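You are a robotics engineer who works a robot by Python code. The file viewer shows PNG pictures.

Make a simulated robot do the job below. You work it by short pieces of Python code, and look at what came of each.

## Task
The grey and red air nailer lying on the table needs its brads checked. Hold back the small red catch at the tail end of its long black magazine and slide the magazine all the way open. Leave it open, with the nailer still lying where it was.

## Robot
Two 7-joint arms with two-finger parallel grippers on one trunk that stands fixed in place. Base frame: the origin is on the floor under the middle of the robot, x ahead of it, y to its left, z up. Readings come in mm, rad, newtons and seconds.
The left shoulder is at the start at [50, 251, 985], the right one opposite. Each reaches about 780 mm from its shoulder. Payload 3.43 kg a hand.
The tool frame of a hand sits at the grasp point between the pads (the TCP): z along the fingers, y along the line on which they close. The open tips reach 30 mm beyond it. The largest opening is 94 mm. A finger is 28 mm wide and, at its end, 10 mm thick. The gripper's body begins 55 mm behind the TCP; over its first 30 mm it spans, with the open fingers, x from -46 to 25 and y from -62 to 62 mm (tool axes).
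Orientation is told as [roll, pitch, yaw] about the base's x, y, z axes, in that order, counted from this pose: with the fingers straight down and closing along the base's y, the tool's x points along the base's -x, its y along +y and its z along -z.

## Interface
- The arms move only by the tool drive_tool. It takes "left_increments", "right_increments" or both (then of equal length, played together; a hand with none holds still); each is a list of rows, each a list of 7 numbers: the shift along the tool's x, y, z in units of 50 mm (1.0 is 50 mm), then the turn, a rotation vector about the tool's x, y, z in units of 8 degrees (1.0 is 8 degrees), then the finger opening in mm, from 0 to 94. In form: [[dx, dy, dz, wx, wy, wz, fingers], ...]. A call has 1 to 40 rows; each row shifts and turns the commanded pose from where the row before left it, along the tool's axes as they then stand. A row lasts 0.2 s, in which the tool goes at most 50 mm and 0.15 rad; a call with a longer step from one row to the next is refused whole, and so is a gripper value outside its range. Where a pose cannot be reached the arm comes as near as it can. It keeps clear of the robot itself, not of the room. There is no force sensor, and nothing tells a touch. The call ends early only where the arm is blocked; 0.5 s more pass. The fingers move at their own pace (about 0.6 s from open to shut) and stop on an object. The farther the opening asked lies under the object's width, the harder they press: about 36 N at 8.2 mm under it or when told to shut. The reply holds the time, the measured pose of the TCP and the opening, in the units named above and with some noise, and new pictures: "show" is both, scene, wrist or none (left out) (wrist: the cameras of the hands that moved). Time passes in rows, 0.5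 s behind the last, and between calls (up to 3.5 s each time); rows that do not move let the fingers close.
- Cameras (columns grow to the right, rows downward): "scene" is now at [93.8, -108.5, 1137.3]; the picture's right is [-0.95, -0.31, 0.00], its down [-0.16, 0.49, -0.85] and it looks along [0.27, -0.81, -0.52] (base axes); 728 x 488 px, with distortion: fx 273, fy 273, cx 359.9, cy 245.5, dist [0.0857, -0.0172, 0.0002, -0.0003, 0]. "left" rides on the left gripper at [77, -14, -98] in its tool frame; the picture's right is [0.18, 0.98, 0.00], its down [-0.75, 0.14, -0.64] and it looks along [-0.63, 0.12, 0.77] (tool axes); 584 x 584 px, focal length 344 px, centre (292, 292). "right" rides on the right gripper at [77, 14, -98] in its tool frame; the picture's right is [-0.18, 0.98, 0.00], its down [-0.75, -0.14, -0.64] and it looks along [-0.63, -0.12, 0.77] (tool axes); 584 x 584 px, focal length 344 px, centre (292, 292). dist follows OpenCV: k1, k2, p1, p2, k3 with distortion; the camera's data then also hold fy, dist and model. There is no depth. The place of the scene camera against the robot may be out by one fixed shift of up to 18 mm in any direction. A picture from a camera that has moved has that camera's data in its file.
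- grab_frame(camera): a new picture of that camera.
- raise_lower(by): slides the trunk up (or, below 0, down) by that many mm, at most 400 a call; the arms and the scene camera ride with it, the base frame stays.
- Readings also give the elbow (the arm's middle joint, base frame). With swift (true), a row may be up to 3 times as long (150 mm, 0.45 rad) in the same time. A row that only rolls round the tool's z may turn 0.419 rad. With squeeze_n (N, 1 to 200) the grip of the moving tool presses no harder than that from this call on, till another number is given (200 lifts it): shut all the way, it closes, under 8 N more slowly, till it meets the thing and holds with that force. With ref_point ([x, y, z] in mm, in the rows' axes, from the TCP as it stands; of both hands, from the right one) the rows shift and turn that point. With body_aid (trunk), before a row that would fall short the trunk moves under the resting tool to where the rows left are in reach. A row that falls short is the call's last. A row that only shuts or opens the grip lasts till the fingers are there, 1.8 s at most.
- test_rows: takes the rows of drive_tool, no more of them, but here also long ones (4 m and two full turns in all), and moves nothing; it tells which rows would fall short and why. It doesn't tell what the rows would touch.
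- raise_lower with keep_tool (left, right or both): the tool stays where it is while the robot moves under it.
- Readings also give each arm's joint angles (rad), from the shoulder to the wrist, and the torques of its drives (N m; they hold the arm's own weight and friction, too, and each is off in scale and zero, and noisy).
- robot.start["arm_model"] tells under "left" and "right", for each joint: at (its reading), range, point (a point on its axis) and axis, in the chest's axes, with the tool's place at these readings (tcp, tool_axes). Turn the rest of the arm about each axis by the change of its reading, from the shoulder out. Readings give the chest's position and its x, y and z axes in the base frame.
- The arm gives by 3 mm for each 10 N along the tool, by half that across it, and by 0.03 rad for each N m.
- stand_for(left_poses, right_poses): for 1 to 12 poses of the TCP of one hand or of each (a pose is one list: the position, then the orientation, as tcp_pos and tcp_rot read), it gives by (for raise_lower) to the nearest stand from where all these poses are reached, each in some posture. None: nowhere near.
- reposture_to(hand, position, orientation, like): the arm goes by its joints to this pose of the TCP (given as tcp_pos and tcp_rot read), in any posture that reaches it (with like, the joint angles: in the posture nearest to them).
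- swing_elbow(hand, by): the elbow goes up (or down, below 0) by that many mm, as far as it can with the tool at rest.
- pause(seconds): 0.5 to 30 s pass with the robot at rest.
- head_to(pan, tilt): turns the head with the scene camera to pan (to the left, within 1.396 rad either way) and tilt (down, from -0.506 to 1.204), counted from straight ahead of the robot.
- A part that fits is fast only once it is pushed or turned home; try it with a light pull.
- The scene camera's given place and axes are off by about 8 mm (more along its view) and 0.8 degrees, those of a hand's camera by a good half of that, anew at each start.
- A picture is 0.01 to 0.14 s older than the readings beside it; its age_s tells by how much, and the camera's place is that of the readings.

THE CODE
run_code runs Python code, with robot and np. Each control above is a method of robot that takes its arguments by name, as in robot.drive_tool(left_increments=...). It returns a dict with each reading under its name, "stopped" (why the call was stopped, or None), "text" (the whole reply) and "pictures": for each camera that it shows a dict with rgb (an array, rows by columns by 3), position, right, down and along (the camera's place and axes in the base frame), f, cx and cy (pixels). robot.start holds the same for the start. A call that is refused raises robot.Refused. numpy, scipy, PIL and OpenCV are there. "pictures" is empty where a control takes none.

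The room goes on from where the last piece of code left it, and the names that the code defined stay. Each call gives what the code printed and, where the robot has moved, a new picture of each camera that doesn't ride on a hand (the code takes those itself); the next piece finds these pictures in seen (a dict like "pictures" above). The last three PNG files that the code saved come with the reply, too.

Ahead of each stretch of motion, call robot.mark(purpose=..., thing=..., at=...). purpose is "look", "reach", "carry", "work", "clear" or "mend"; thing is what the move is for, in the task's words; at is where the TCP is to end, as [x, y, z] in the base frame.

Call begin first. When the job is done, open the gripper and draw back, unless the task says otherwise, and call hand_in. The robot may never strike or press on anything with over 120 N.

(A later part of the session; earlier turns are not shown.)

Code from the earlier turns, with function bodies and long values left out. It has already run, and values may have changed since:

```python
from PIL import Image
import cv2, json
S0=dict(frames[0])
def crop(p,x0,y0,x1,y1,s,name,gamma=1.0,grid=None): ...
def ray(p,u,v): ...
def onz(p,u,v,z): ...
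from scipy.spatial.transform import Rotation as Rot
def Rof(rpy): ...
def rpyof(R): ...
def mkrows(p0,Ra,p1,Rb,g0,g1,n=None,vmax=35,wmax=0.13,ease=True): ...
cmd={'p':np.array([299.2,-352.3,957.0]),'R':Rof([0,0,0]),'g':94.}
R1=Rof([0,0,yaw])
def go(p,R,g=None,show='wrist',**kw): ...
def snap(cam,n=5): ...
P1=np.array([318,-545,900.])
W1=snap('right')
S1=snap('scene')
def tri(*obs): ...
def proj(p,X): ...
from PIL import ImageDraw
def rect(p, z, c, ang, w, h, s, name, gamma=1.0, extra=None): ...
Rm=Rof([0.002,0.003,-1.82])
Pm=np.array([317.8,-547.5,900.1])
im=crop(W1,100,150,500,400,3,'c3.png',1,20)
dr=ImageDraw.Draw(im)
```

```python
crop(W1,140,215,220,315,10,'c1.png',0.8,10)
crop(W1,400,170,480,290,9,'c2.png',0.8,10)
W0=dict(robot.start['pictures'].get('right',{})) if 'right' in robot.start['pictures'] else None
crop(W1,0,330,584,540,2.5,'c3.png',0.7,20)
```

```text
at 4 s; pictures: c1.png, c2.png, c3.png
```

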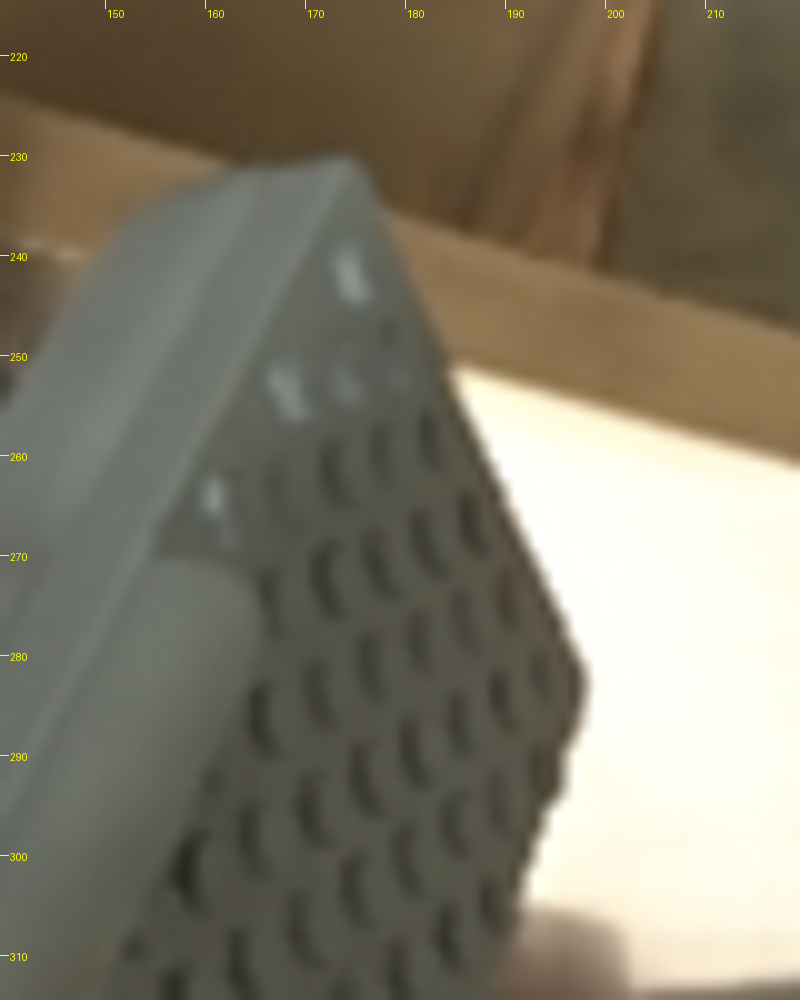

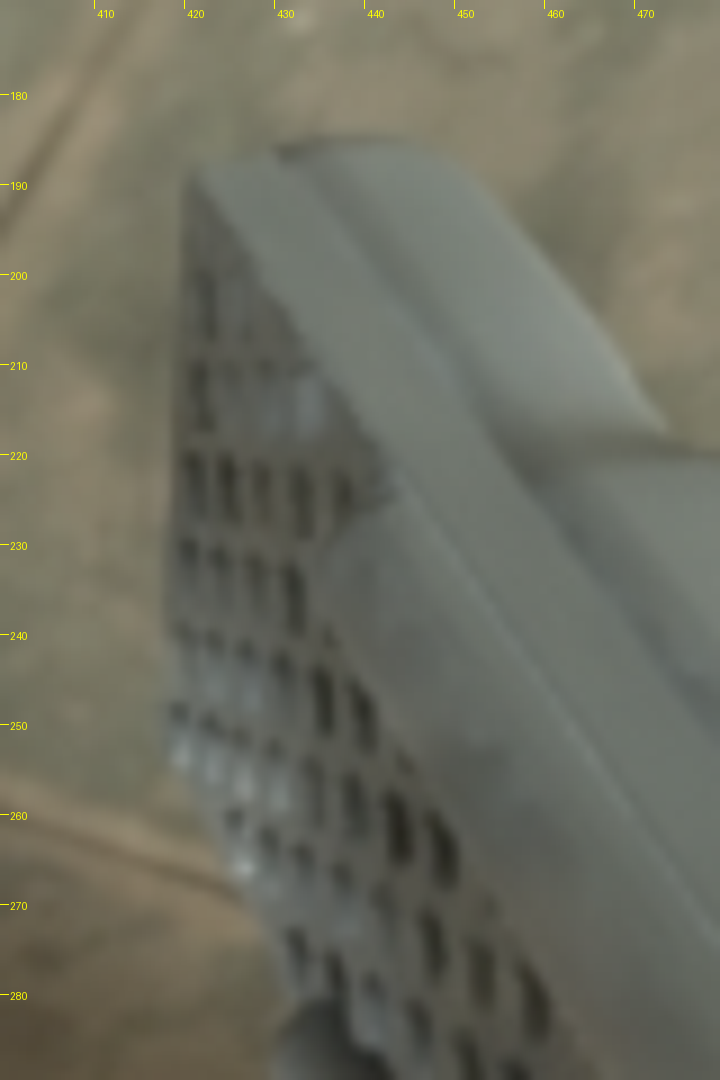

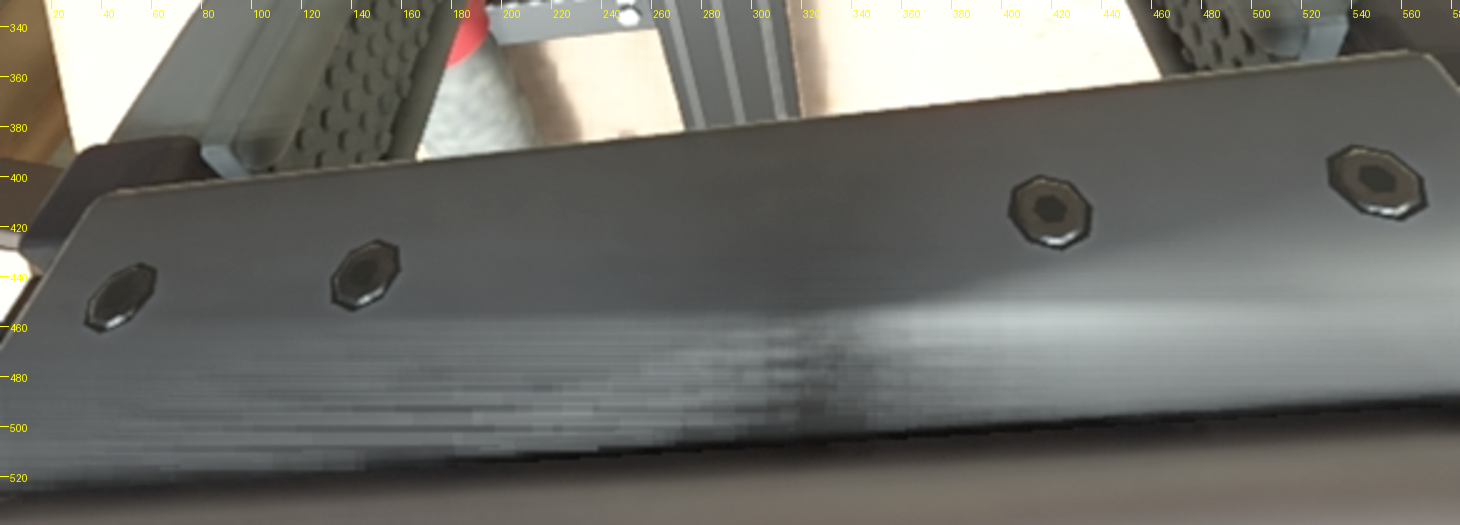

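```python
from scipy.optimize import least_squares
def toolpose(W):
    # recover tool frame from the nominal camera mount
    al=np.array([-0.6323,-0.1177,0.7658]);ri=np.array([-0.1836,0.983,0]);
    return None
Rs=Rof([-0.002,-0.001,-0.001]);Ps=np.array([299.0,-352.2,956.5])
Cn=Rs.T@np.array([[0.1836,0.9830,0.0005],[0.7527,-0.1409,0.6431],[0.6323,-0.1177,-0.7658]]).T
print(Cn.T.round(4))
ri=np.array([-0.1837,0.98298,0]);al=np.array([-0.6320,-0.1181,0.7660]);al-=ri*(al@ri);al/=np.linalg.norm(al);Cn=np.array([ri,np.cross(al,ri),al]).T
cn=np.array([77,14,-98.])
def tool_of(W):
    C=np.array([W['right'],W['down'],W['along']]).T
    U,_,Vt=np.linalg.svd(C@Cn.T);R=U@Vt
    return W['position']-R@cn,R
print(tool_of(W1)[0],rpyof(tool_of(W1)[1]))
def fixW(W,x):
    p,R=tool_of(W);C=R@Rot.from_rotvec(x[3:6]).as_matrix()@Cn
    Q=dict(W);Q.update(position=p+R@(cn+x[:3]),right=C[:,0],down=C[:,1],along=C[:,2]);return Q
def fixS(S,x):
    C=Rot.from_rotvec(x[3:6]).as_matrix()@np.array([S['right'],S['down'],S['along']]).T
    Q=dict(S);Q.update(position=S['position']+x[:3],right=C[:,0],down=C[:,1],along=C[:,2]);return Q
Ws={'W1':W1};Ss={'S0':S0,'S1':S1}
pts={'catch':[('W1',226.5,276.5),('S1',352.8,254.8)],
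     'pin':[('W1',250.8,336),('S1',368.3,244.8)],
     'hose':[('W1',126,250),('S1',371.3,274)],
     'capR':[('W1',308.5,293.5),('S1',339,243.3)],
     'capL':[('W1',247.5,301.5),('S1',353.8,248.5)]}
def bundle(pts):
    names=list(pts)
    X0=[tri(*[({**Ws,**Ss}[c],u,v) for c,u,v in pts[n]])[0] for n in names]
    def res(x):
        w=x[:6];s=x[6:12];ho,tz,hw,xs,zs,a,b=x[12:19]
        cams={k:fixW(v,w) for k,v in Ws.items()};cams.update({k:fixS(v,s) for k,v in Ss.items()})
        r=[*(w[:3]/3),*(w[3:]/0.006),*(s[:3]/10),*(s[3:]/0.009),(ho-47)/0.7,(tz-30)/1,(hw-14)/0.5,(xs-25)/10,(zs+62)/10]
        p,R=tool_of(W1)
        for T,uv in [((hw,-ho,tz),(174.5,230.3)),((-hw,-ho,tz),(198.5,282.5)),((hw,ho,tz),(420.3,188.5)),((-hw,ho,tz),(417.8,252)),
                     ((xs,-a,zs),(47.5,448.5)),((xs,-b,zs),(145.5,439)),((xs,b,zs),(419.7,414)),((xs,a,zs),(550,402))]:
            r+=list((proj(cams['W1'],p+R@np.array(T))-uv)/1.0)
        for T,uv in [((xs,a,zs),(284,188.5)),((xs,b,zs),(291,190.3)),((xs,-b,zs),(310,195.5)),((xs,-a,zs),(317.7,197.5)),((hw,-ho,tz),(327.8,242.7)),((-hw,ho,tz),(300,225)),((-hw,-ho-10,tz),(339.5,238.5))]:
            r+=list((proj(cams['S1'],p+R@np.array(T))-uv)/0.7)
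        for i,n in enumerate(names):
            for c,u,v in pts[n]: r+=list((proj(cams[c],x[19+3*i:22+3*i])-[u,v])/(1.0 if c[0]=='W' else 0.7))
        return np.array(r)
    x0=np.r_[np.zeros(12),47,30,14,25,-62,45,25,np.ravel(X0)]
    o=least_squares(res,x0,x_scale='jac');x=o.x;sd=np.sqrt(np.diag(np.linalg.inv(o.jac.T@o.jac)))
    print('cost',o.cost,'w',x[:6].round(4),'s',x[6:12].round(4),x[12:19].round(1))
    for i,n in enumerate(names): print(n,x[19+3*i:22+3*i].round(1),sd[19+3*i:22+3*i].round(1))
    return x,{n:x[19+3*i:22+3*i] for i,n in enumerate(names)},o
xb,PT,o=bundle(pts)
print(o.fun.round(1))
```

```text
[[-0.1826  0.9832 -0.0023]
 [-0.7535 -0.1414 -0.6421]
 [-0.6317 -0.1155  0.7667]]
[ 317.51859757 -547.88095869  900.2956646 ] [ 0.00211657  0.00488433 -1.81918818]
cost 9.112771037789484 w [-3.6152e+00 -1.9963e+00  6.1147e+00  5.9000e-03  1.9000e-03  4.0000e-04] s [-1.45786e+01 -3.64200e-01  2.92010e+00 -3.90000e-03  6.20000e-03
 -6.70000e-03] [ 47.9  29.4  13.8  23.9 -64.2  39.9  21.9]
catch [ 246.9 -588.5  807.3] [1.3 1.6 2.5]
pin [ 229.1 -652.5  800.4] [1.7 2.6 2.8]
hose [ 192.1 -547.   797.4] [1.8 1.1 2.3]
capR [ 292.4 -622.9  810.1] [1.  2.4 2.9]
capL [ 251.1 -610.8  811.3] [1.3 1.9 2.6]
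[-1.2 -0.7  2.   1.   0.3  0.1 -1.5 -0.   0.3 -0.4  0.7 -0.7  1.3 -0.6
 -0.4 -0.1 -0.2 -0.2 -0.1  0.3  0.8 -0.1  0.1 -1.  -0.9  0.  -0.5  0.1
  0.1  0.2  0.1  0.   0.3 -0.2  0.   0.1  0.2 -0.5 -0.2 -0.1  0.  -0.2
  0.2  0.1  0.   1.1 -0.3 -0.   0.2 -0.3  0.3 -0.   0.1 -0.1  0.1 -0.
  0.1 -0.2  0.2  0.  -0.1  0.2 -0.2  0.  -0.2  0.3 -0.4]
at 4 s; pictures: none, as the robot has not moved
```

```python
W1c=fixW(W1,xb[:6]);S1c=fixS(S1,xb[6:12])
ribs=[((265.7,324),(279.3,381)),((284.5,322),(295.5,379.5)),((303.3,320),(312,377.5))]
for a_,b_ in ribs:
    d=onz(W1c,*a_,808)-onz(W1c,*b_,808);print(np.degrees(np.arctan2(d[1],d[0])))
ang=np.radians(72.8);A=np.array([np.cos(ang),np.sin(ang),0]);B=np.array([A[1],-A[0],0])
O=(PT['capR']+PT['capL'])/2;print(O)
for n in PT: print(n,((PT[n]-O)@A).round(1),((PT[n]-O)@B).round(1),PT[n][2].round(1))
P2=O+A*8-B*5;P2[2]=862;R2=Rof([0,0,ang-np.pi]);print(P2)
robot.mark(purpose='reach',thing="red catch and tail end of the nailer's magazine",at=P2.round(1).tolist())
r=go(P2,R2,g=74,vmax=25)
W2=snap('right');S2=snap('scene')
crop(W2,0,0,584,584,2,'w.png',0.9,50)
```

```text
72.04860916311395
72.15900414959954
72.5449099611099
[ 271.72463931 -616.82864338  810.72284019]
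catch 19.8 -32.1 807.3
pin -46.7 -30.1 800.4
hose 43.2 -96.7 797.4
capR 0.3 21.5 810.1
capL -0.3 -21.5 811.3
[ 269.3139119  -607.70787623  862.        ]
t: 5.2
left_tcp_pos: [424.1, -58.6, 1008.3]
left_tcp_rot: [-0.001, 0.0, 0.001]
left_opening: 94.0
left_joint angles: [2.009, -0.131, -1.435, 1.014, -1.23, 1.854, -1.916]
left_joint torques: [13.16, 2.38, 4.15, -1.96, 0.02, 0.05, -0.03]
left_elbow: [315.6, 191.4, 1110.0]
right_tcp_pos: [267.8, -608.1, 860.6]
right_tcp_rot: [0.006, 0.001, -1.872]
right_opening: 74.0
right_joint angles: [0.604, 2.028, -0.792, 1.667, -1.21, 1.403, -1.503]
right_joint torques: [3.16, 7.69, 3.47, -1.64, -0.07, -0.24, -0.06]
right_elbow: [-5.2, -527.1, 1090.0]
right joints allow a turn about the tool's z of: [5.061, -1.396]
trunk travel left (down, up): [-200.0, 232.0]
chest position: [-0.2, -0.8, 984.4]
chest axes: [[1.0, 0.0, 0.0002], [0.0, 1.0, -0.0001], [-0.0002, 0.0001, 1.0]]
head pan, tilt: [-1.255, 0.548]
at 5 s; pictures: scene, w.png
```

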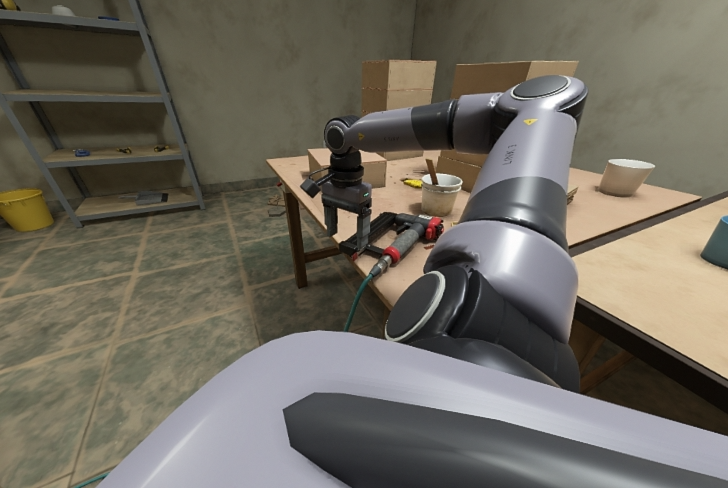

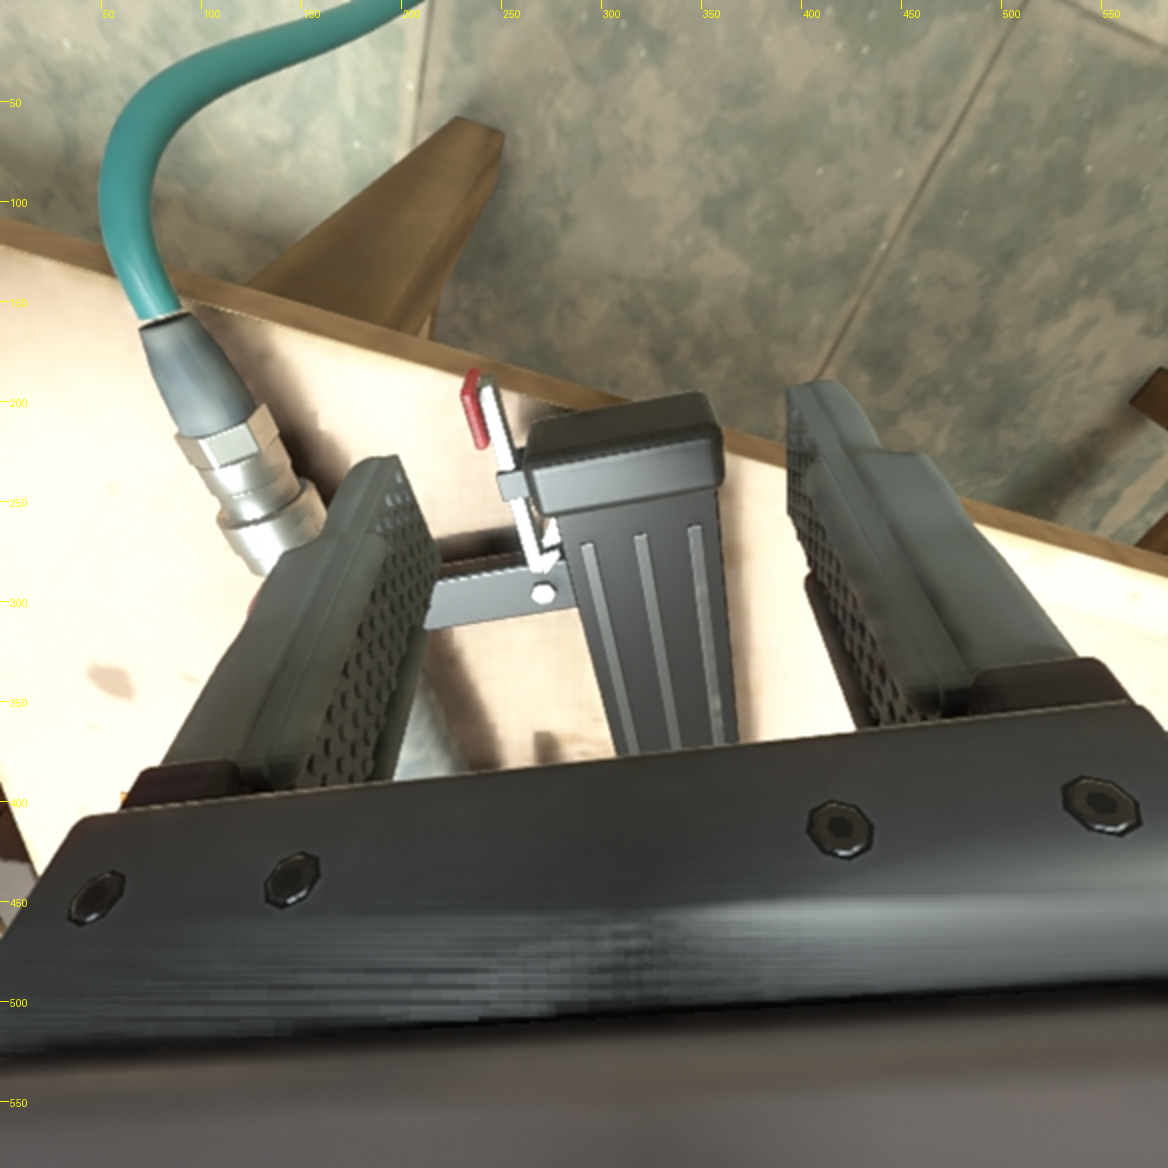

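```python
crop(W2,220,175,375,315,7,'c1.png',1.0,10)
crop(W2,50,130,380,390,3.5,'c2.png',1.3,20)
crop(S2,315,195,455,305,8,'c3.png',0.7,10)
```

```text
at 5 s; pictures: c1.png, c2.png, c3.png
```

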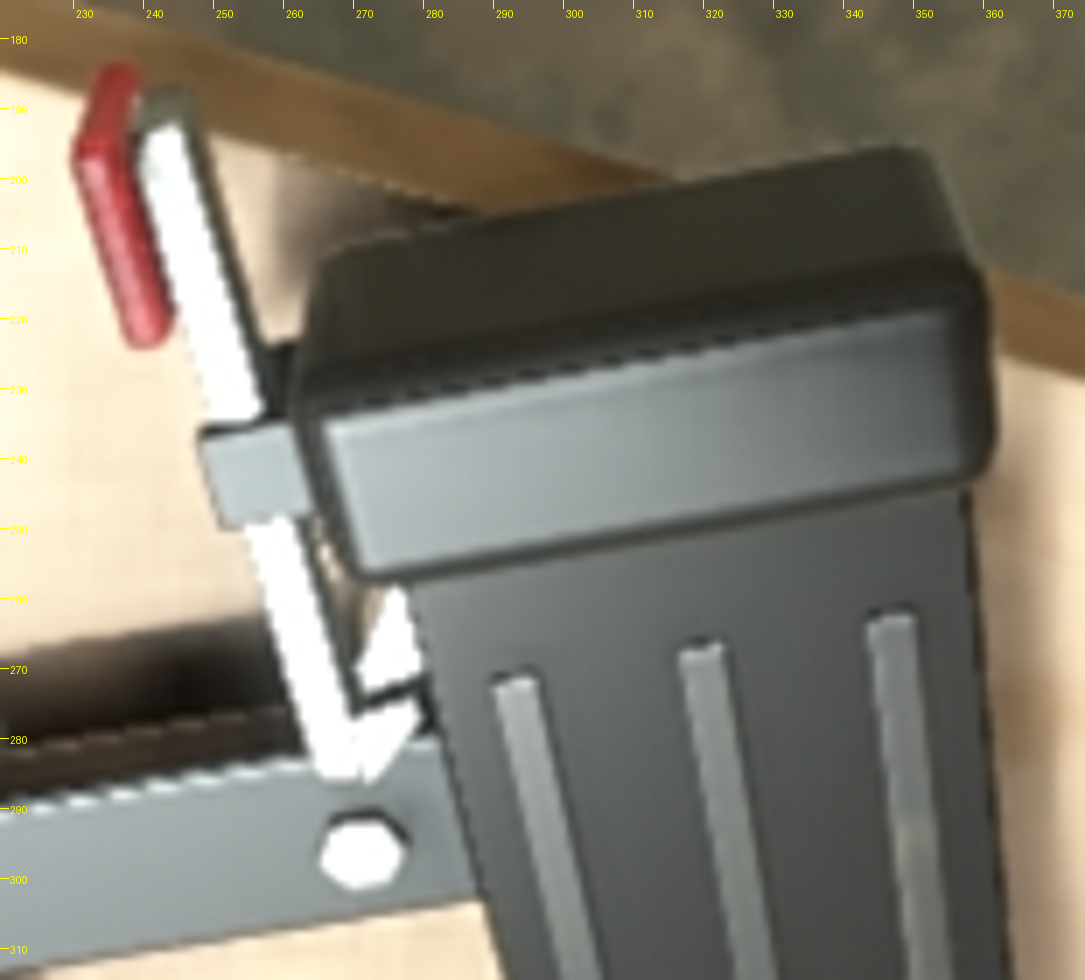

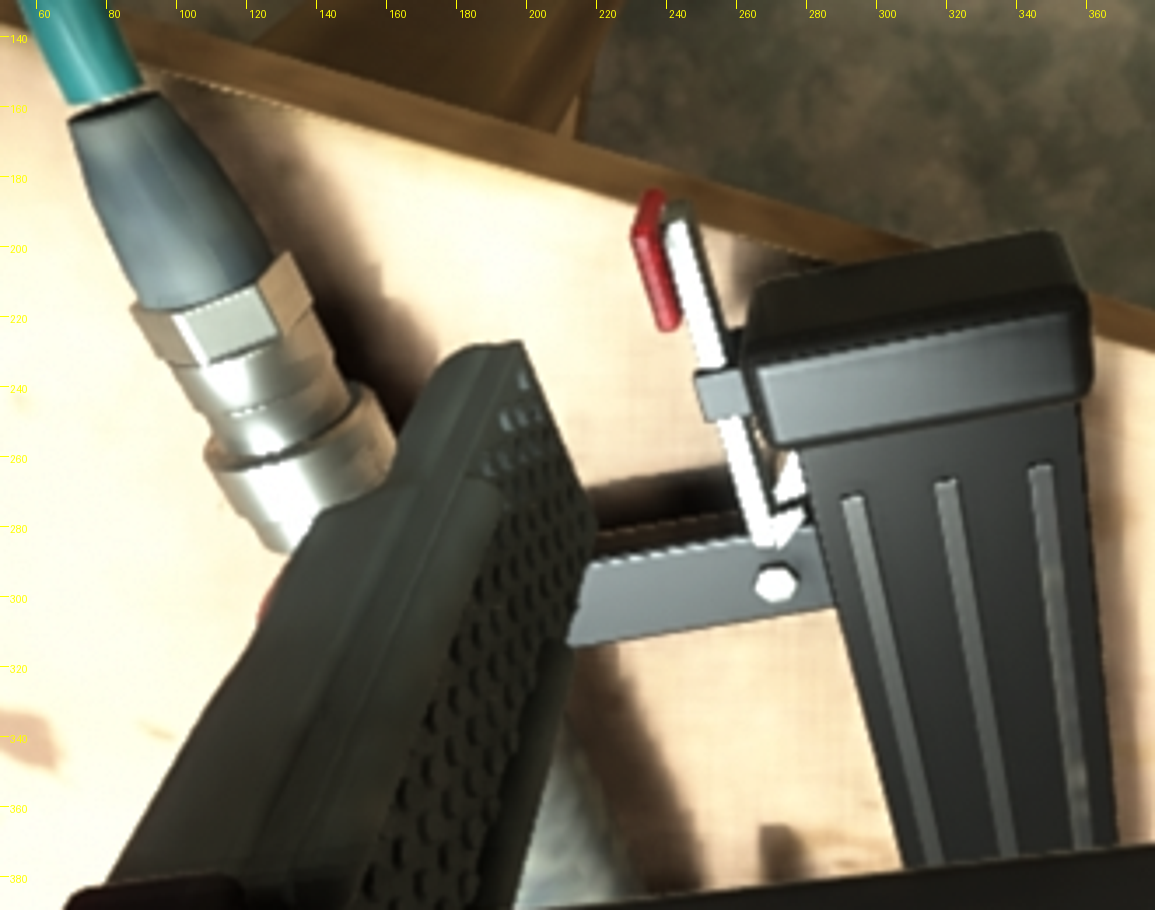

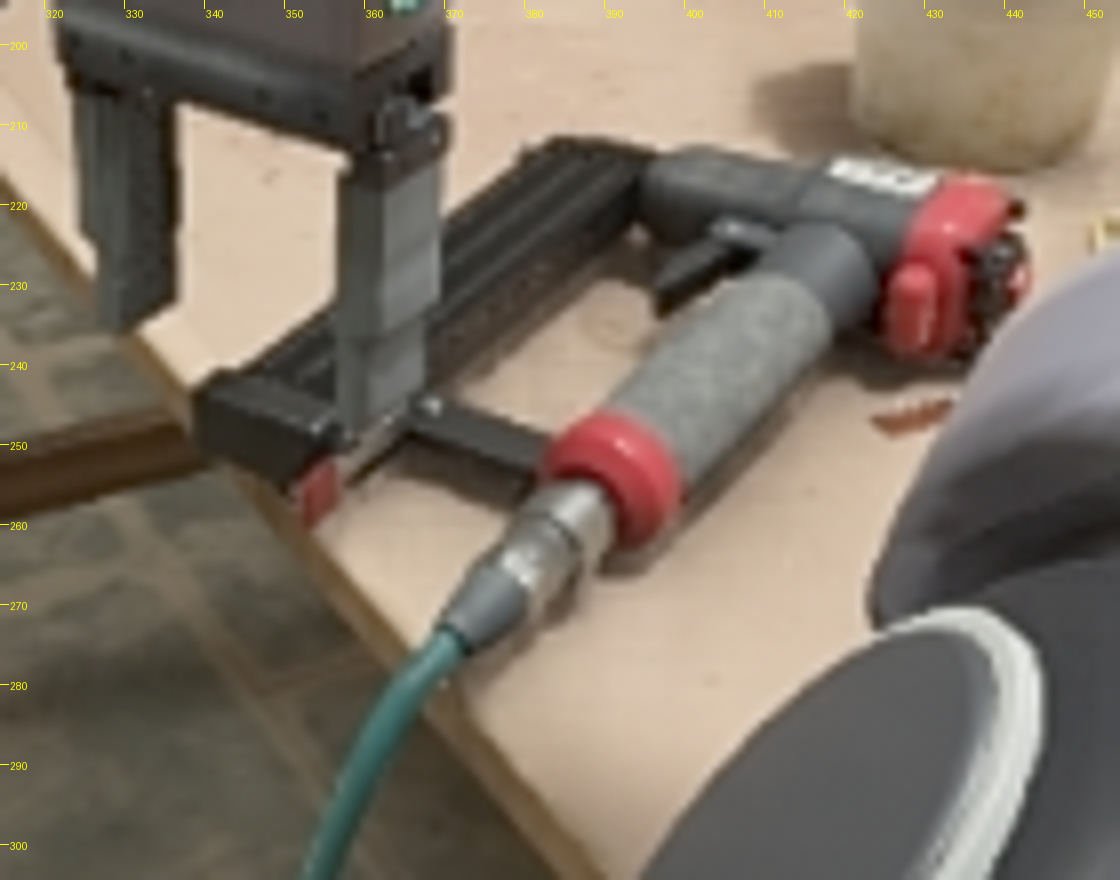

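```python
Ws={'W1':W1,'W2':W2};Ss={'S0':S0,'S1':S1,'S2':S2}
pts={'tabTopRear':[('W1',226.3,276.5),('W2',232.8,196.5),('S1',352.8,254.8)],
     'tabTopFront':[('W1',231,292.5),('W2',240.5,223)],
     'tabBotRear':[('W1',229.7,265.3),('W2',237,184),('S1',353.3,260.3)],
     'screw':[('W1',250.8,336.3),('W2',271.2,296.5),('S1',368.3,244.8)],
     'hose':[('W1',126,250),('W2',82,160),('S1',371.3,274)],
     'capTopL':[('W1',248,301.5),('W2',265.5,234.7),('S1',353.8,248.5)],
     'capTopR':[('W1',307,294),('W2',356,218)],
     'capFrontL':[('W1',251.7,314.3),('W2',271.5,257)],
     'capFrontR':[('W1',308.7,308),('W2',357,242.5)],
     'capBotR':[('W1',306,274),('W2',349.5,195.7)],
     'capBotL':[('W1',249,281),('W2',266,211)],
     'pivRear':[('W1',235.7,300.7),('W2',248,236.5)],
     'pivFront':[('W1',238,308.5),('W2',251.3,249.7)],
     'rib1':[('W1',266.3,323.3),('W2',293,271.2)],
     'rib2':[('W1',284.5,321.3),('W2',319.6,266.5)],
     'rib3':[('W1',303.3,319.3),('W2',346.7,262.3)],
     'hookTip':[('W1',257.5,325),('W2',279.5,275.5)],
     'levRear':[('W1',232.2,273.2),('W2',242.3,192.5)],
     }
xb,PT,o=bundle(pts)
W1c=fixW(W1,xb[:6]);W2c=fixW(W2,xb[:6]);S1c=fixS(S1,xb[6:12]);S2c=fixS(S2,xb[6:12])
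O=(PT['capTopR']+PT['capTopL'])/2;print(O)
for n in PT: print(n,((PT[n]-O)@A).round(1),((PT[n]-O)@B).round(1),PT[n][2].round(1))
print(tool_of(W2)[0],rpyof(tool_of(W2)[1]))
def plane(p,uv1,uv2):
    o,d1=ray(p,*uv1);_,d2=ray(p,*uv2);n=np.cross(d1,d2);n/=np.linalg.norm(n);return n,n@o
def line(*pl):
    N=np.array([n for n,c in pl]);c=np.array([c for n,c in pl]);U,S,Vt=np.linalg.svd(N);d=Vt[-1]
    x=np.linalg.lstsq(np.vstack([N,d]),np.r_[c,d@O],rcond=None)[0];return x.round(1),d.round(4),S.round(3)
print('table edge',line(plane(W1c,(183,250.5),(441,327.5)),plane(W2c,(95,152),(380,228.5)),plane(S2c,(316,218),(390,303.5))))
print('ribs',line(plane(W2c,(293,272),(315.5,376)),plane(W2c,(346.7,263),(358.7,372)),plane(W1c,(265.7,324),(279.3,381)),plane(W1c,(303.3,320),(312,377.5)),plane(S1c,(345,240.7),(380,214))))
```

```text
cost 16.171792924192115 w [-5.2084e+00 -2.7074e+00  7.4170e+00  3.8000e-03  6.1000e-03 -3.8000e-03] s [-1.07404e+01 -8.66400e+00 -8.39500e-01 -1.30000e-03  3.40000e-03
 -6.30000e-03] [ 47.2  29.2  13.6  23.9 -63.5  38.7  21.2]
tabTopRear [ 248.7 -587.8  808.6] [0.8 0.8 2.1]
tabTopFront [ 245.3 -599.8  810.1] [1.6 1.8 3.8]
tabBotRear [ 248.6 -588.2  794.3] [0.8 0.9 2.2]
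screw [ 231.7 -650.7  801.7] [1.2 1.8 2.6]
hose [ 195.9 -546.5  799.1] [1.1 0.7 1.8]
capTopL [ 253.3 -609.2  812.8] [0.8 1.2 2.2]
capTopR [ 293.2 -619.6  814.1] [0.6 1.9 3.3]
capFrontL [ 250.  -620.6  813.6] [1.8 2.7 4.5]
capFrontR [ 289.2 -631.9  813.8] [0.7 2.4 3.6]
capBotR [ 293.5 -618.8  792.6] [0.6 1.9 3.6]
capBotL [ 253.7 -606.5  793.8] [1.4 1.9 4.1]
pivRear [ 244.8 -607.1  810.8] [1.8 2.1 4.1]
pivFront [ 242.3 -614.1  810.6] [2.  2.4 4.4]
rib1 [ 255.1 -633.1  813.2] [1.8 3.2 4.8]
rib2 [ 268.1 -636.5  813.4] [1.3 3.1 4.4]
rib3 [ 280.6 -641.4  812. ] [0.9 3.  4.1]
hookTip [ 247.  -634.   810.7] [2.1 3.5 5.1]
levRear [ 251.8 -589.6  804.2] [1.3 1.4 3.5]
[ 273.25849419 -614.42872384  813.41384037]
tabTopRear 18.1 -31.3 808.6
tabTopFront 5.7 -31.1 810.1
tabBotRear 17.8 -31.3 794.3
screw -46.9 -28.9 801.7
hose 42.0 -94.0 799.1
capTopL -1.0 -20.6 812.8
capTopR 1.0 20.6 814.1
capFrontL -12.8 -20.4 813.6
capFrontR -11.9 20.4 813.8
capBotR 1.8 20.6 792.6
capBotL 1.8 -21.0 793.8
pivRear -1.4 -29.4 810.8
pivFront -8.8 -29.7 810.6
rib1 -23.2 -11.8 813.2
rib2 -22.6 1.6 813.4
rib3 -23.6 15.0 812.0
hookTip -26.5 -19.3 810.7
levRear 17.4 -27.8 804.2
[ 269.80105791 -608.65313741  860.919954  ] [ 0.00644941  0.00249478 -1.87145444]
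table edge (array([ 272.4, -619.6,  786.3]), array([ 0.7493, -0.6546,  0.1004]), array([1.726, 0.148, 0.005]))
ribs (array([ 276. , -614.1,  831.7]), array([ 0.2917,  0.9549, -0.0562]), array([2.106, 0.75 , 0.004]))
at 5 s; pictures: none, as the robot has not moved
```

```python
from scipy.ndimage import map_coordinates, gaussian_filter1d
def fitline(p,uv1,uv2,mode,hw=4,n=40,ch=None):
    g=p['rgb'].astype(float).mean(2) if ch is None else p['rgb'][...,ch].astype(float)
    a=np.array(uv1,float);b=np.array(uv2,float);t=(b-a)/np.linalg.norm(b-a);nn=np.array([t[1],-t[0]])
    s=np.arange(-hw,hw+.01,0.1);P=[]
    for k in np.linspace(0,1,n):
        c=a+(b-a)*k;q=c+s[:,None]*nn;v=map_coordinates(g,[q[:,1],q[:,0]],order=3)
        if mode=='ridge':
            base=np.linspace(v[:5].mean(),v[-5:].mean(),len(v));w=np.clip(v-base,0,None)**2
        else:
            w=np.abs(np.gradient(gaussian_filter1d(v,3)));w=np.clip(w-0.5*w.max(),0,None)
        P.append(c+nn*(w@s)/w.sum())
    P=np.array(P);m=P.mean(0);d=np.linalg.svd(P-m)[2][0];e=(P-m)@np.array([d[1],-d[0]])
    L=np.linalg.norm(b-a)/2
    return m-d*L,m+d*L,e.std()
pl=[]
for p,a_,b_,m,hw in [(W2c,(294,276),(314.5,372),'ridge',6),(W2c,(320.5,271),(336.5,370),'ridge',6),(W2c,(347,267),(358.3,368),'ridge',5.5),
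                  (W1c,(266.7,327),(278.6,378),'ridge',5),(W1c,(285.3,325),(295,377),'ridge',5),(W1c,(303.8,323),(311.6,375),'ridge',4.5),
                  (W2c,(290,308),(307,372),'edge',4),(W1c,(263.5,344),(272.5,378),'edge',4),
                  (S1c,(348,238.5),(377,216),'edge',2.5)]:
    u,v,e=fitline(p,a_,b_,m,hw);print(u.round(1),v.round(1),round(e,2));pl.append(plane(p,u,v))
print('W2 ribs',line(*pl[:3])[1],'W1 ribs',line(*pl[3:6])[1],'all W',line(*pl[:6])[1],'with edges',line(*pl[:8])[1],'with scene',line(*pl)[1])
tp=[]
for p,a_,b_ in [(W1c,(188,252),(222,262)),(W1c,(335,295.5),(435,325.5)),(W2c,(135,162),(225,186.5)),(W2c,(495,259),(580,282)),(S1c,(303,203),(323,226)),(S1c,(374,284),(390,303))]:
    u,v,e=fitline(p,a_,b_,'edge',3);print(u.round(1),v.round(1),round(e,2));tp.append((p,u,v))
for z in [770,775,780,785,790]:
    n=np.array([0.715,0.7]);print(z,[[round(float(onz(p,*q,z)[:2]@n),1) for q in (u,v)] for p,u,v in tp])
rect(W2c,812,O,ang,140,160,6,'c1.png')
```

```text
[293.7 276.1] [315.7 371.7] 0.06
[319.9 271.1] [337.1 369.9] 0.07
[346.6 267. ] [358.5 368. ] 0.2
[266.6 327. ] [279.2 377.9] 0.04
[285.  325.1] [295.6 376.9] 0.04
[303.4 323.1] [311.5 375. ] 0.12
[289.6 308.1] [306.3 372.2] 0.07
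[263.2 344.1] [272.4 378. ] 0.08
[347.7 238.1] [377.2 216.3] 0.05
W2 ribs [ 0.285   0.9571 -0.0516] W1 ribs [ 0.2896  0.9566 -0.0308] all W [-0.2856 -0.957   0.0514] with edges [-0.286  -0.9574  0.0407] with scene [ 0.2865  0.9574 -0.0375]
[188.  252.1] [222.  261.9] 0.04
[335.2 294.9] [435.4 324.1] 0.04
[135.4 160.7] [225.  186.3] 0.12
[494.9 259.5] [580.2 281.1] 1.24
[303.2 202.8] [323.2 225.8] 0.05
[373.8 284.2] [389.8 303.1] 0.09
770 [[-251.7, -251.3], [-249.8, -248.1], [-248.4, -247.7], [-242.3, -239.2], [-246.0, -247.7], [-250.3, -250.4]]
775 [[-248.1, -247.6], [-246.1, -244.5], [-246.1, -245.4], [-240.2, -237.1], [-242.9, -244.7], [-247.2, -247.3]]
780 [[-244.4, -244.0], [-242.5, -241.0], [-243.8, -243.1], [-238.0, -235.1], [-239.9, -241.6], [-244.1, -244.2]]
785 [[-240.8, -240.3], [-238.9, -237.4], [-241.5, -240.9], [-235.9, -233.0], [-236.9, -238.5], [-241.0, -241.1]]
790 [[-237.1, -236.7], [-235.3, -233.8], [-239.3, -238.6], [-233.8, -231.0], [-233.8, -235.5], [-237.9, -238.0]]
at 5 s; pictures: c1.png
```

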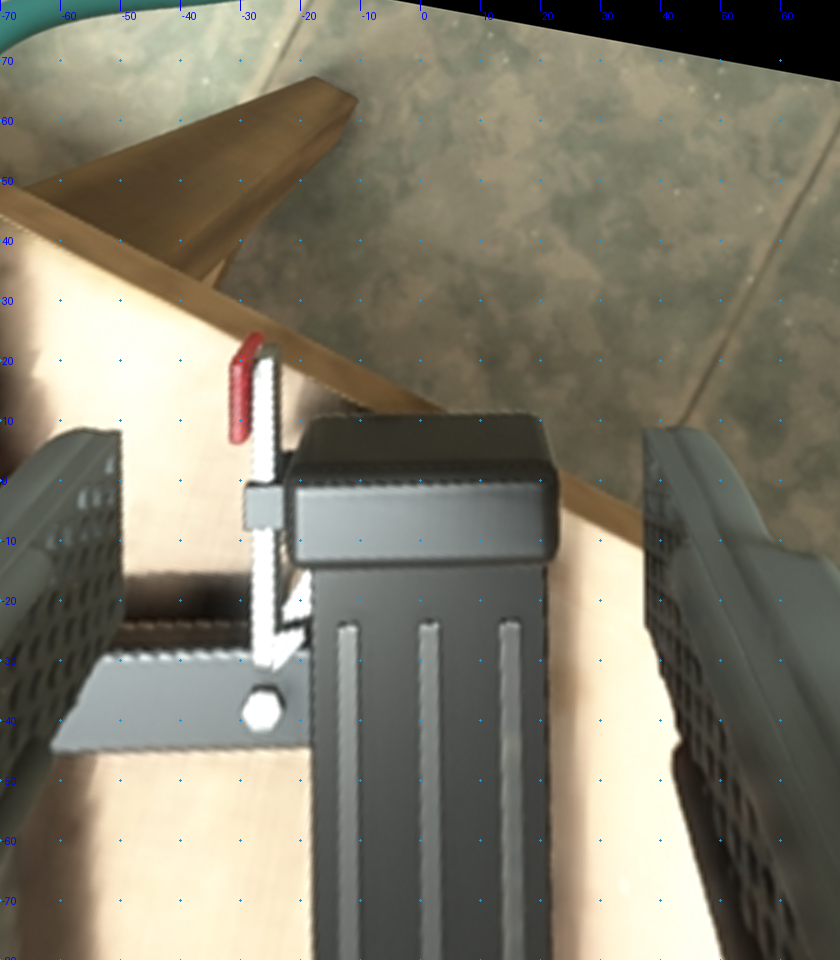

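```python
ang=np.radians(73.3);A=np.array([np.cos(ang),np.sin(ang),0]);B=np.array([A[1],-A[0],0])
D=np.array([0.2865,0.9574,-0.038]);D/=np.linalg.norm(D)
P3=O+A*8.5-B*1.0;P3[2]=822;R3=Rof([0,0,ang-np.pi-np.radians(10)]);print(P3)
pull=mkrows(P3,R3,P3+D*160,R3,80,80)
print(robot.test_rows(right_increments=mkrows(cmd['p'],cmd['R'],P3,R3,74,80)+pull)['text'])
robot.mark(purpose='reach',thing="red catch and tail end of the nailer's magazine",at=P3.round(1).tolist())
rows=mkrows(cmd['p'],cmd['R'],P3,R3,74,80,n=5)
for rw in rows: rw[6]=80.
r=robot.drive_tool(right_increments=rows);cmd.update(p=P3,R=R3,g=80.);print(r['text'])
W3=snap('right');S3=snap('scene');W3c=fixW(W3,xb[:6])
crop(W3,0,0,584,584,2,'w.png',0.9,50)
crop(S3,315,195,455,305,8,'c3.png',0.7,10)
print(tool_of(W3)[0],rpyof(tool_of(W3)[1]))
for n in ['tabTopRear','capTopL','capTopR','screw','rib1','rib3']: print(n,proj(W3c,PT[n]).round(1))
```

```text
[ 274.74323612 -605.99987211  822.        ]
every row is in reach
t: 6.6
left_tcp_pos: [424.2, -58.7, 1008.2]
left_tcp_rot: [-0.001, 0.0, 0.001]
left_opening: 94.0
left_joint angles: [2.009, -0.131, -1.436, 1.014, -1.23, 1.854, -1.916]
left_joint torques: [13.2, 2.45, 4.42, -1.86, -0.01, 0.01, -0.04]
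left_elbow: [315.6, 191.4, 1110.0]
right_tcp_pos: [274.1, -607.0, 821.9]
right_tcp_rot: [0.001, 0.002, -2.04]
right_opening: 80.1
right_joint angles: [0.564, 1.986, -0.853, 1.679, -1.237, 1.299, -1.316]
right_joint torques: [3.8, 7.87, 3.36, -1.42, -0.07, -0.29, -0.08]
right_elbow: [5.9, -528.0, 1081.2]
right joints allow a turn about the tool's z of: [5.061, -1.745]
trunk travel left (down, up): [-200.0, 232.0]
chest position: [-0.1, -0.9, 984.3]
chest axes: [[1.0, 0.0, 0.0], [0.0, 1.0, 0.0], [0.0, 0.0, 1.0]]
head pan, tilt: [-1.255, 0.548]
[ 273.75589513 -606.79946466  821.43262182] [ 0.00279701  0.00297451 -2.04025862]
tabTopRear [212.6 264.3]
capTopL [259.3 301.2]
capTopR [364.8 269.6]
screw [282.8 356.9]
rib1 [300.1 334.5]
rib3 [363.5 317.2]
at 7 s; pictures: scene, w.png, c3.png
```

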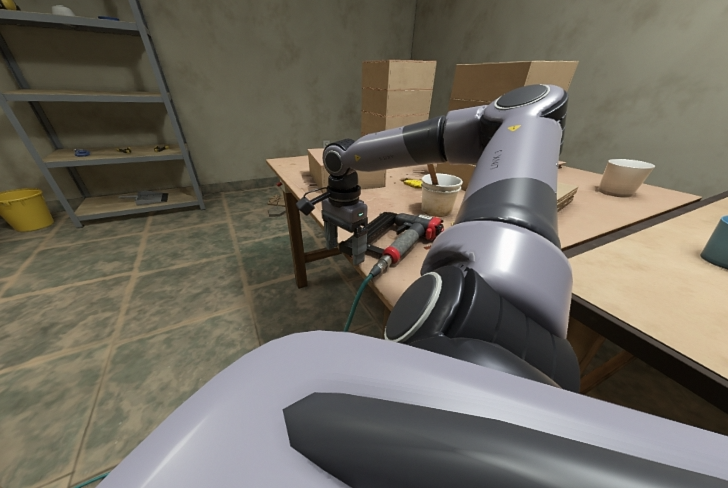

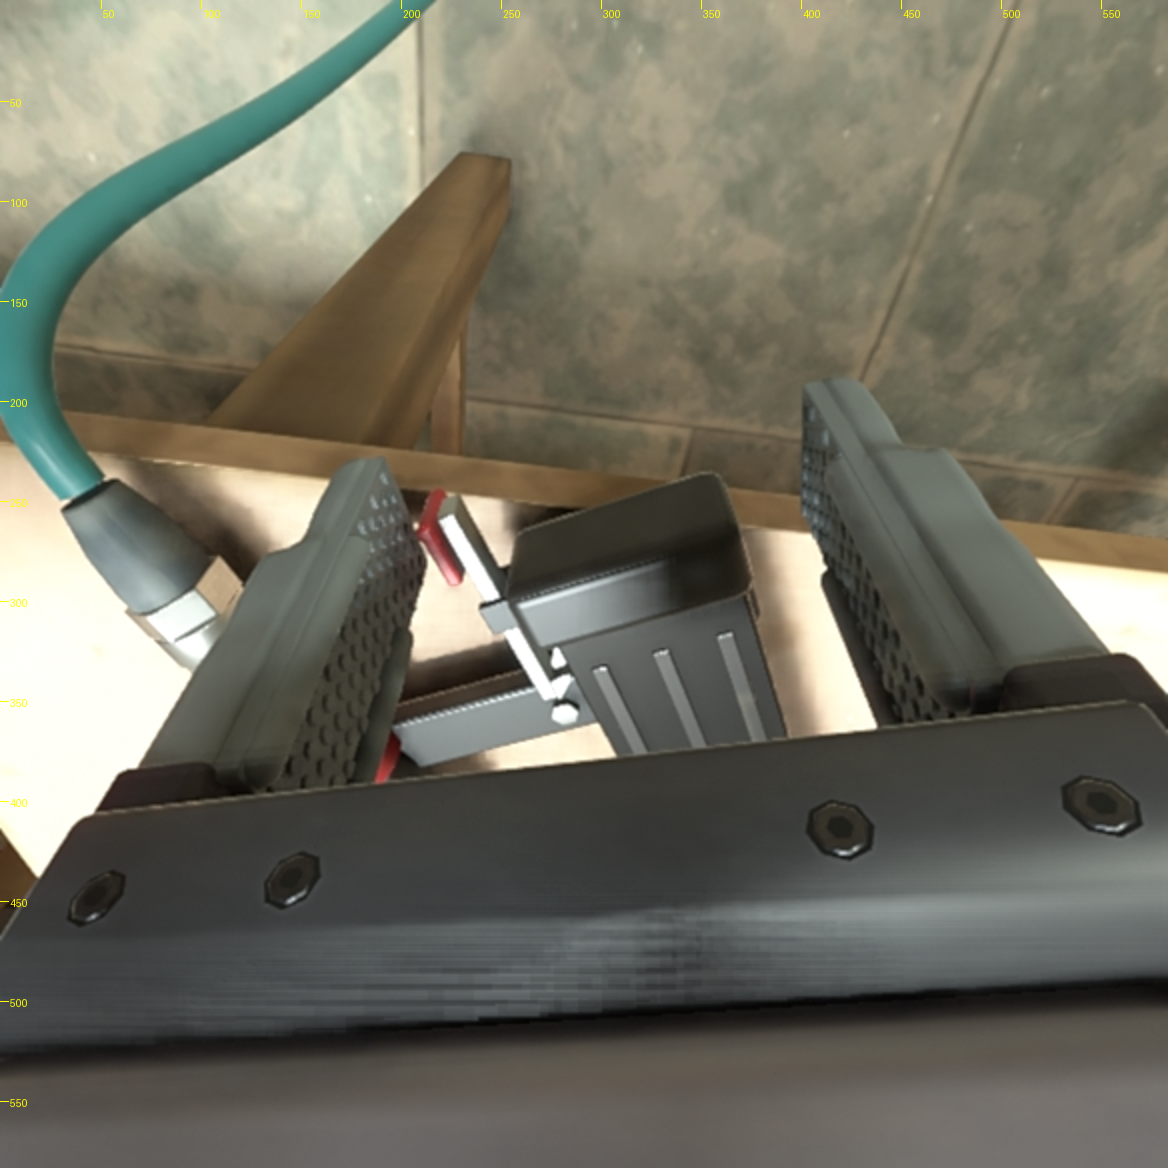

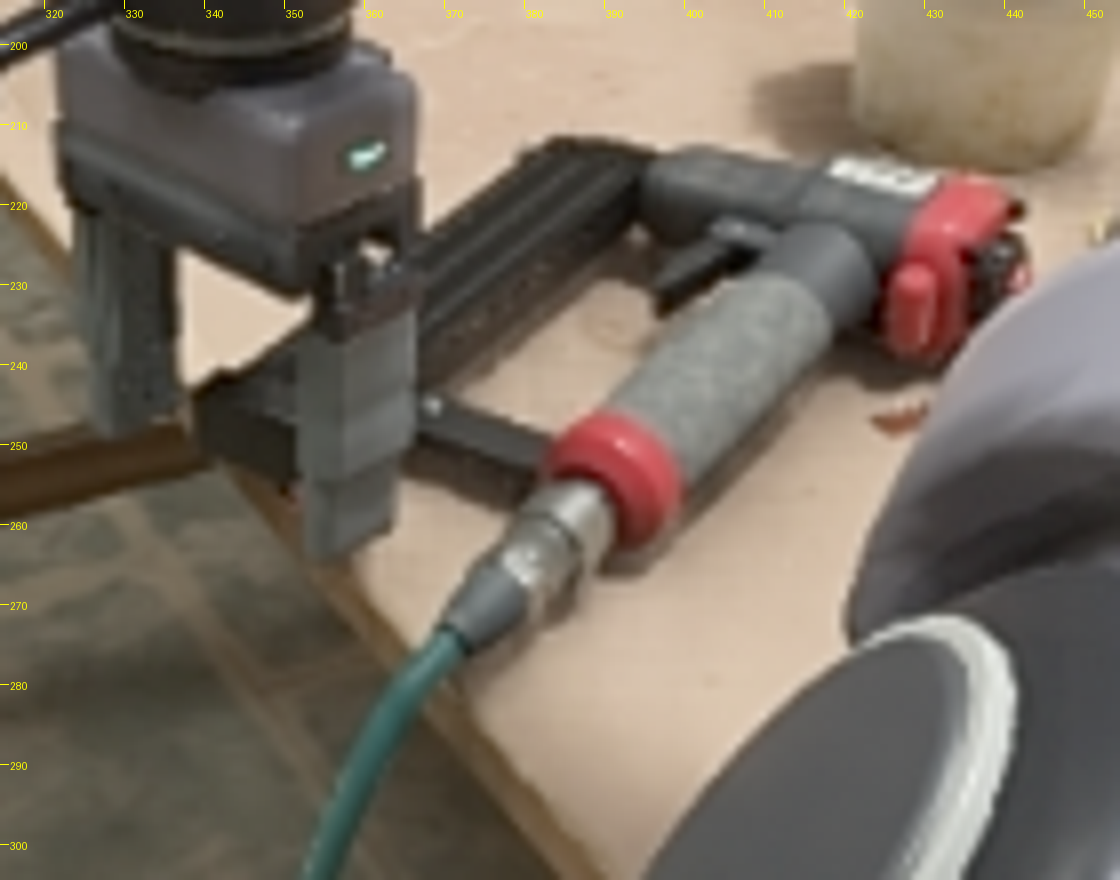

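```python
robot.mark(purpose='work',thing="small red catch: hold it back",at=P3.round(1).tolist())
r=robot.drive_tool(right_increments=[[0,0,0,0,0,0,0]],squeeze_n=25);cmd['g']=0.;print(r['text'])
W4=snap('right');S4=snap('scene');W4c=fixW(W4,xb[:6])
crop(W4,170,190,430,400,4.5,'w.png',0.9,20)
crop(S4,315,195,455,305,8,'c3.png',0.7,10)
print(tool_of(W4)[0],rpyof(tool_of(W4)[1]))
```

```text
t: 8.3
left_tcp_pos: [424.3, -58.7, 1008.2]
left_tcp_rot: [-0.001, 0.0, 0.001]
left_opening: 94.0
left_joint angles: [2.009, -0.133, -1.436, 1.014, -1.23, 1.854, -1.916]
left_joint torques: [12.96, 2.24, 4.29, -1.9, 0.01, 0.09, -0.04]
left_elbow: [315.6, 191.4, 1110.0]
right_tcp_pos: [275.0, -607.3, 820.9]
right_tcp_rot: [-0.003, 0.002, -2.039]
right_opening: 54.7
right_joint angles: [0.56, 1.979, -0.846, 1.67, -1.239, 1.307, -1.318]
right_joint torques: [3.39, 7.66, 3.48, -1.65, -0.09, -0.16, -0.05]
right_elbow: [5.6, -528.1, 1080.2]
right joints allow a turn about the tool's z of: [5.061, -1.745]
trunk travel left (down, up): [-200.0, 232.0]
chest position: [-0.1, -0.9, 984.3]
chest axes: [[1.0, 0.0, 0.0], [0.0, 1.0, 0.0], [0.0, 0.0, 1.0]]
head pan, tilt: [-1.255, 0.548]
[ 275.3378312  -606.85780003  822.13241422] [-0.00212251  0.00387347 -2.03909519]
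at 8 s; pictures: scene, w.png, c3.png
```

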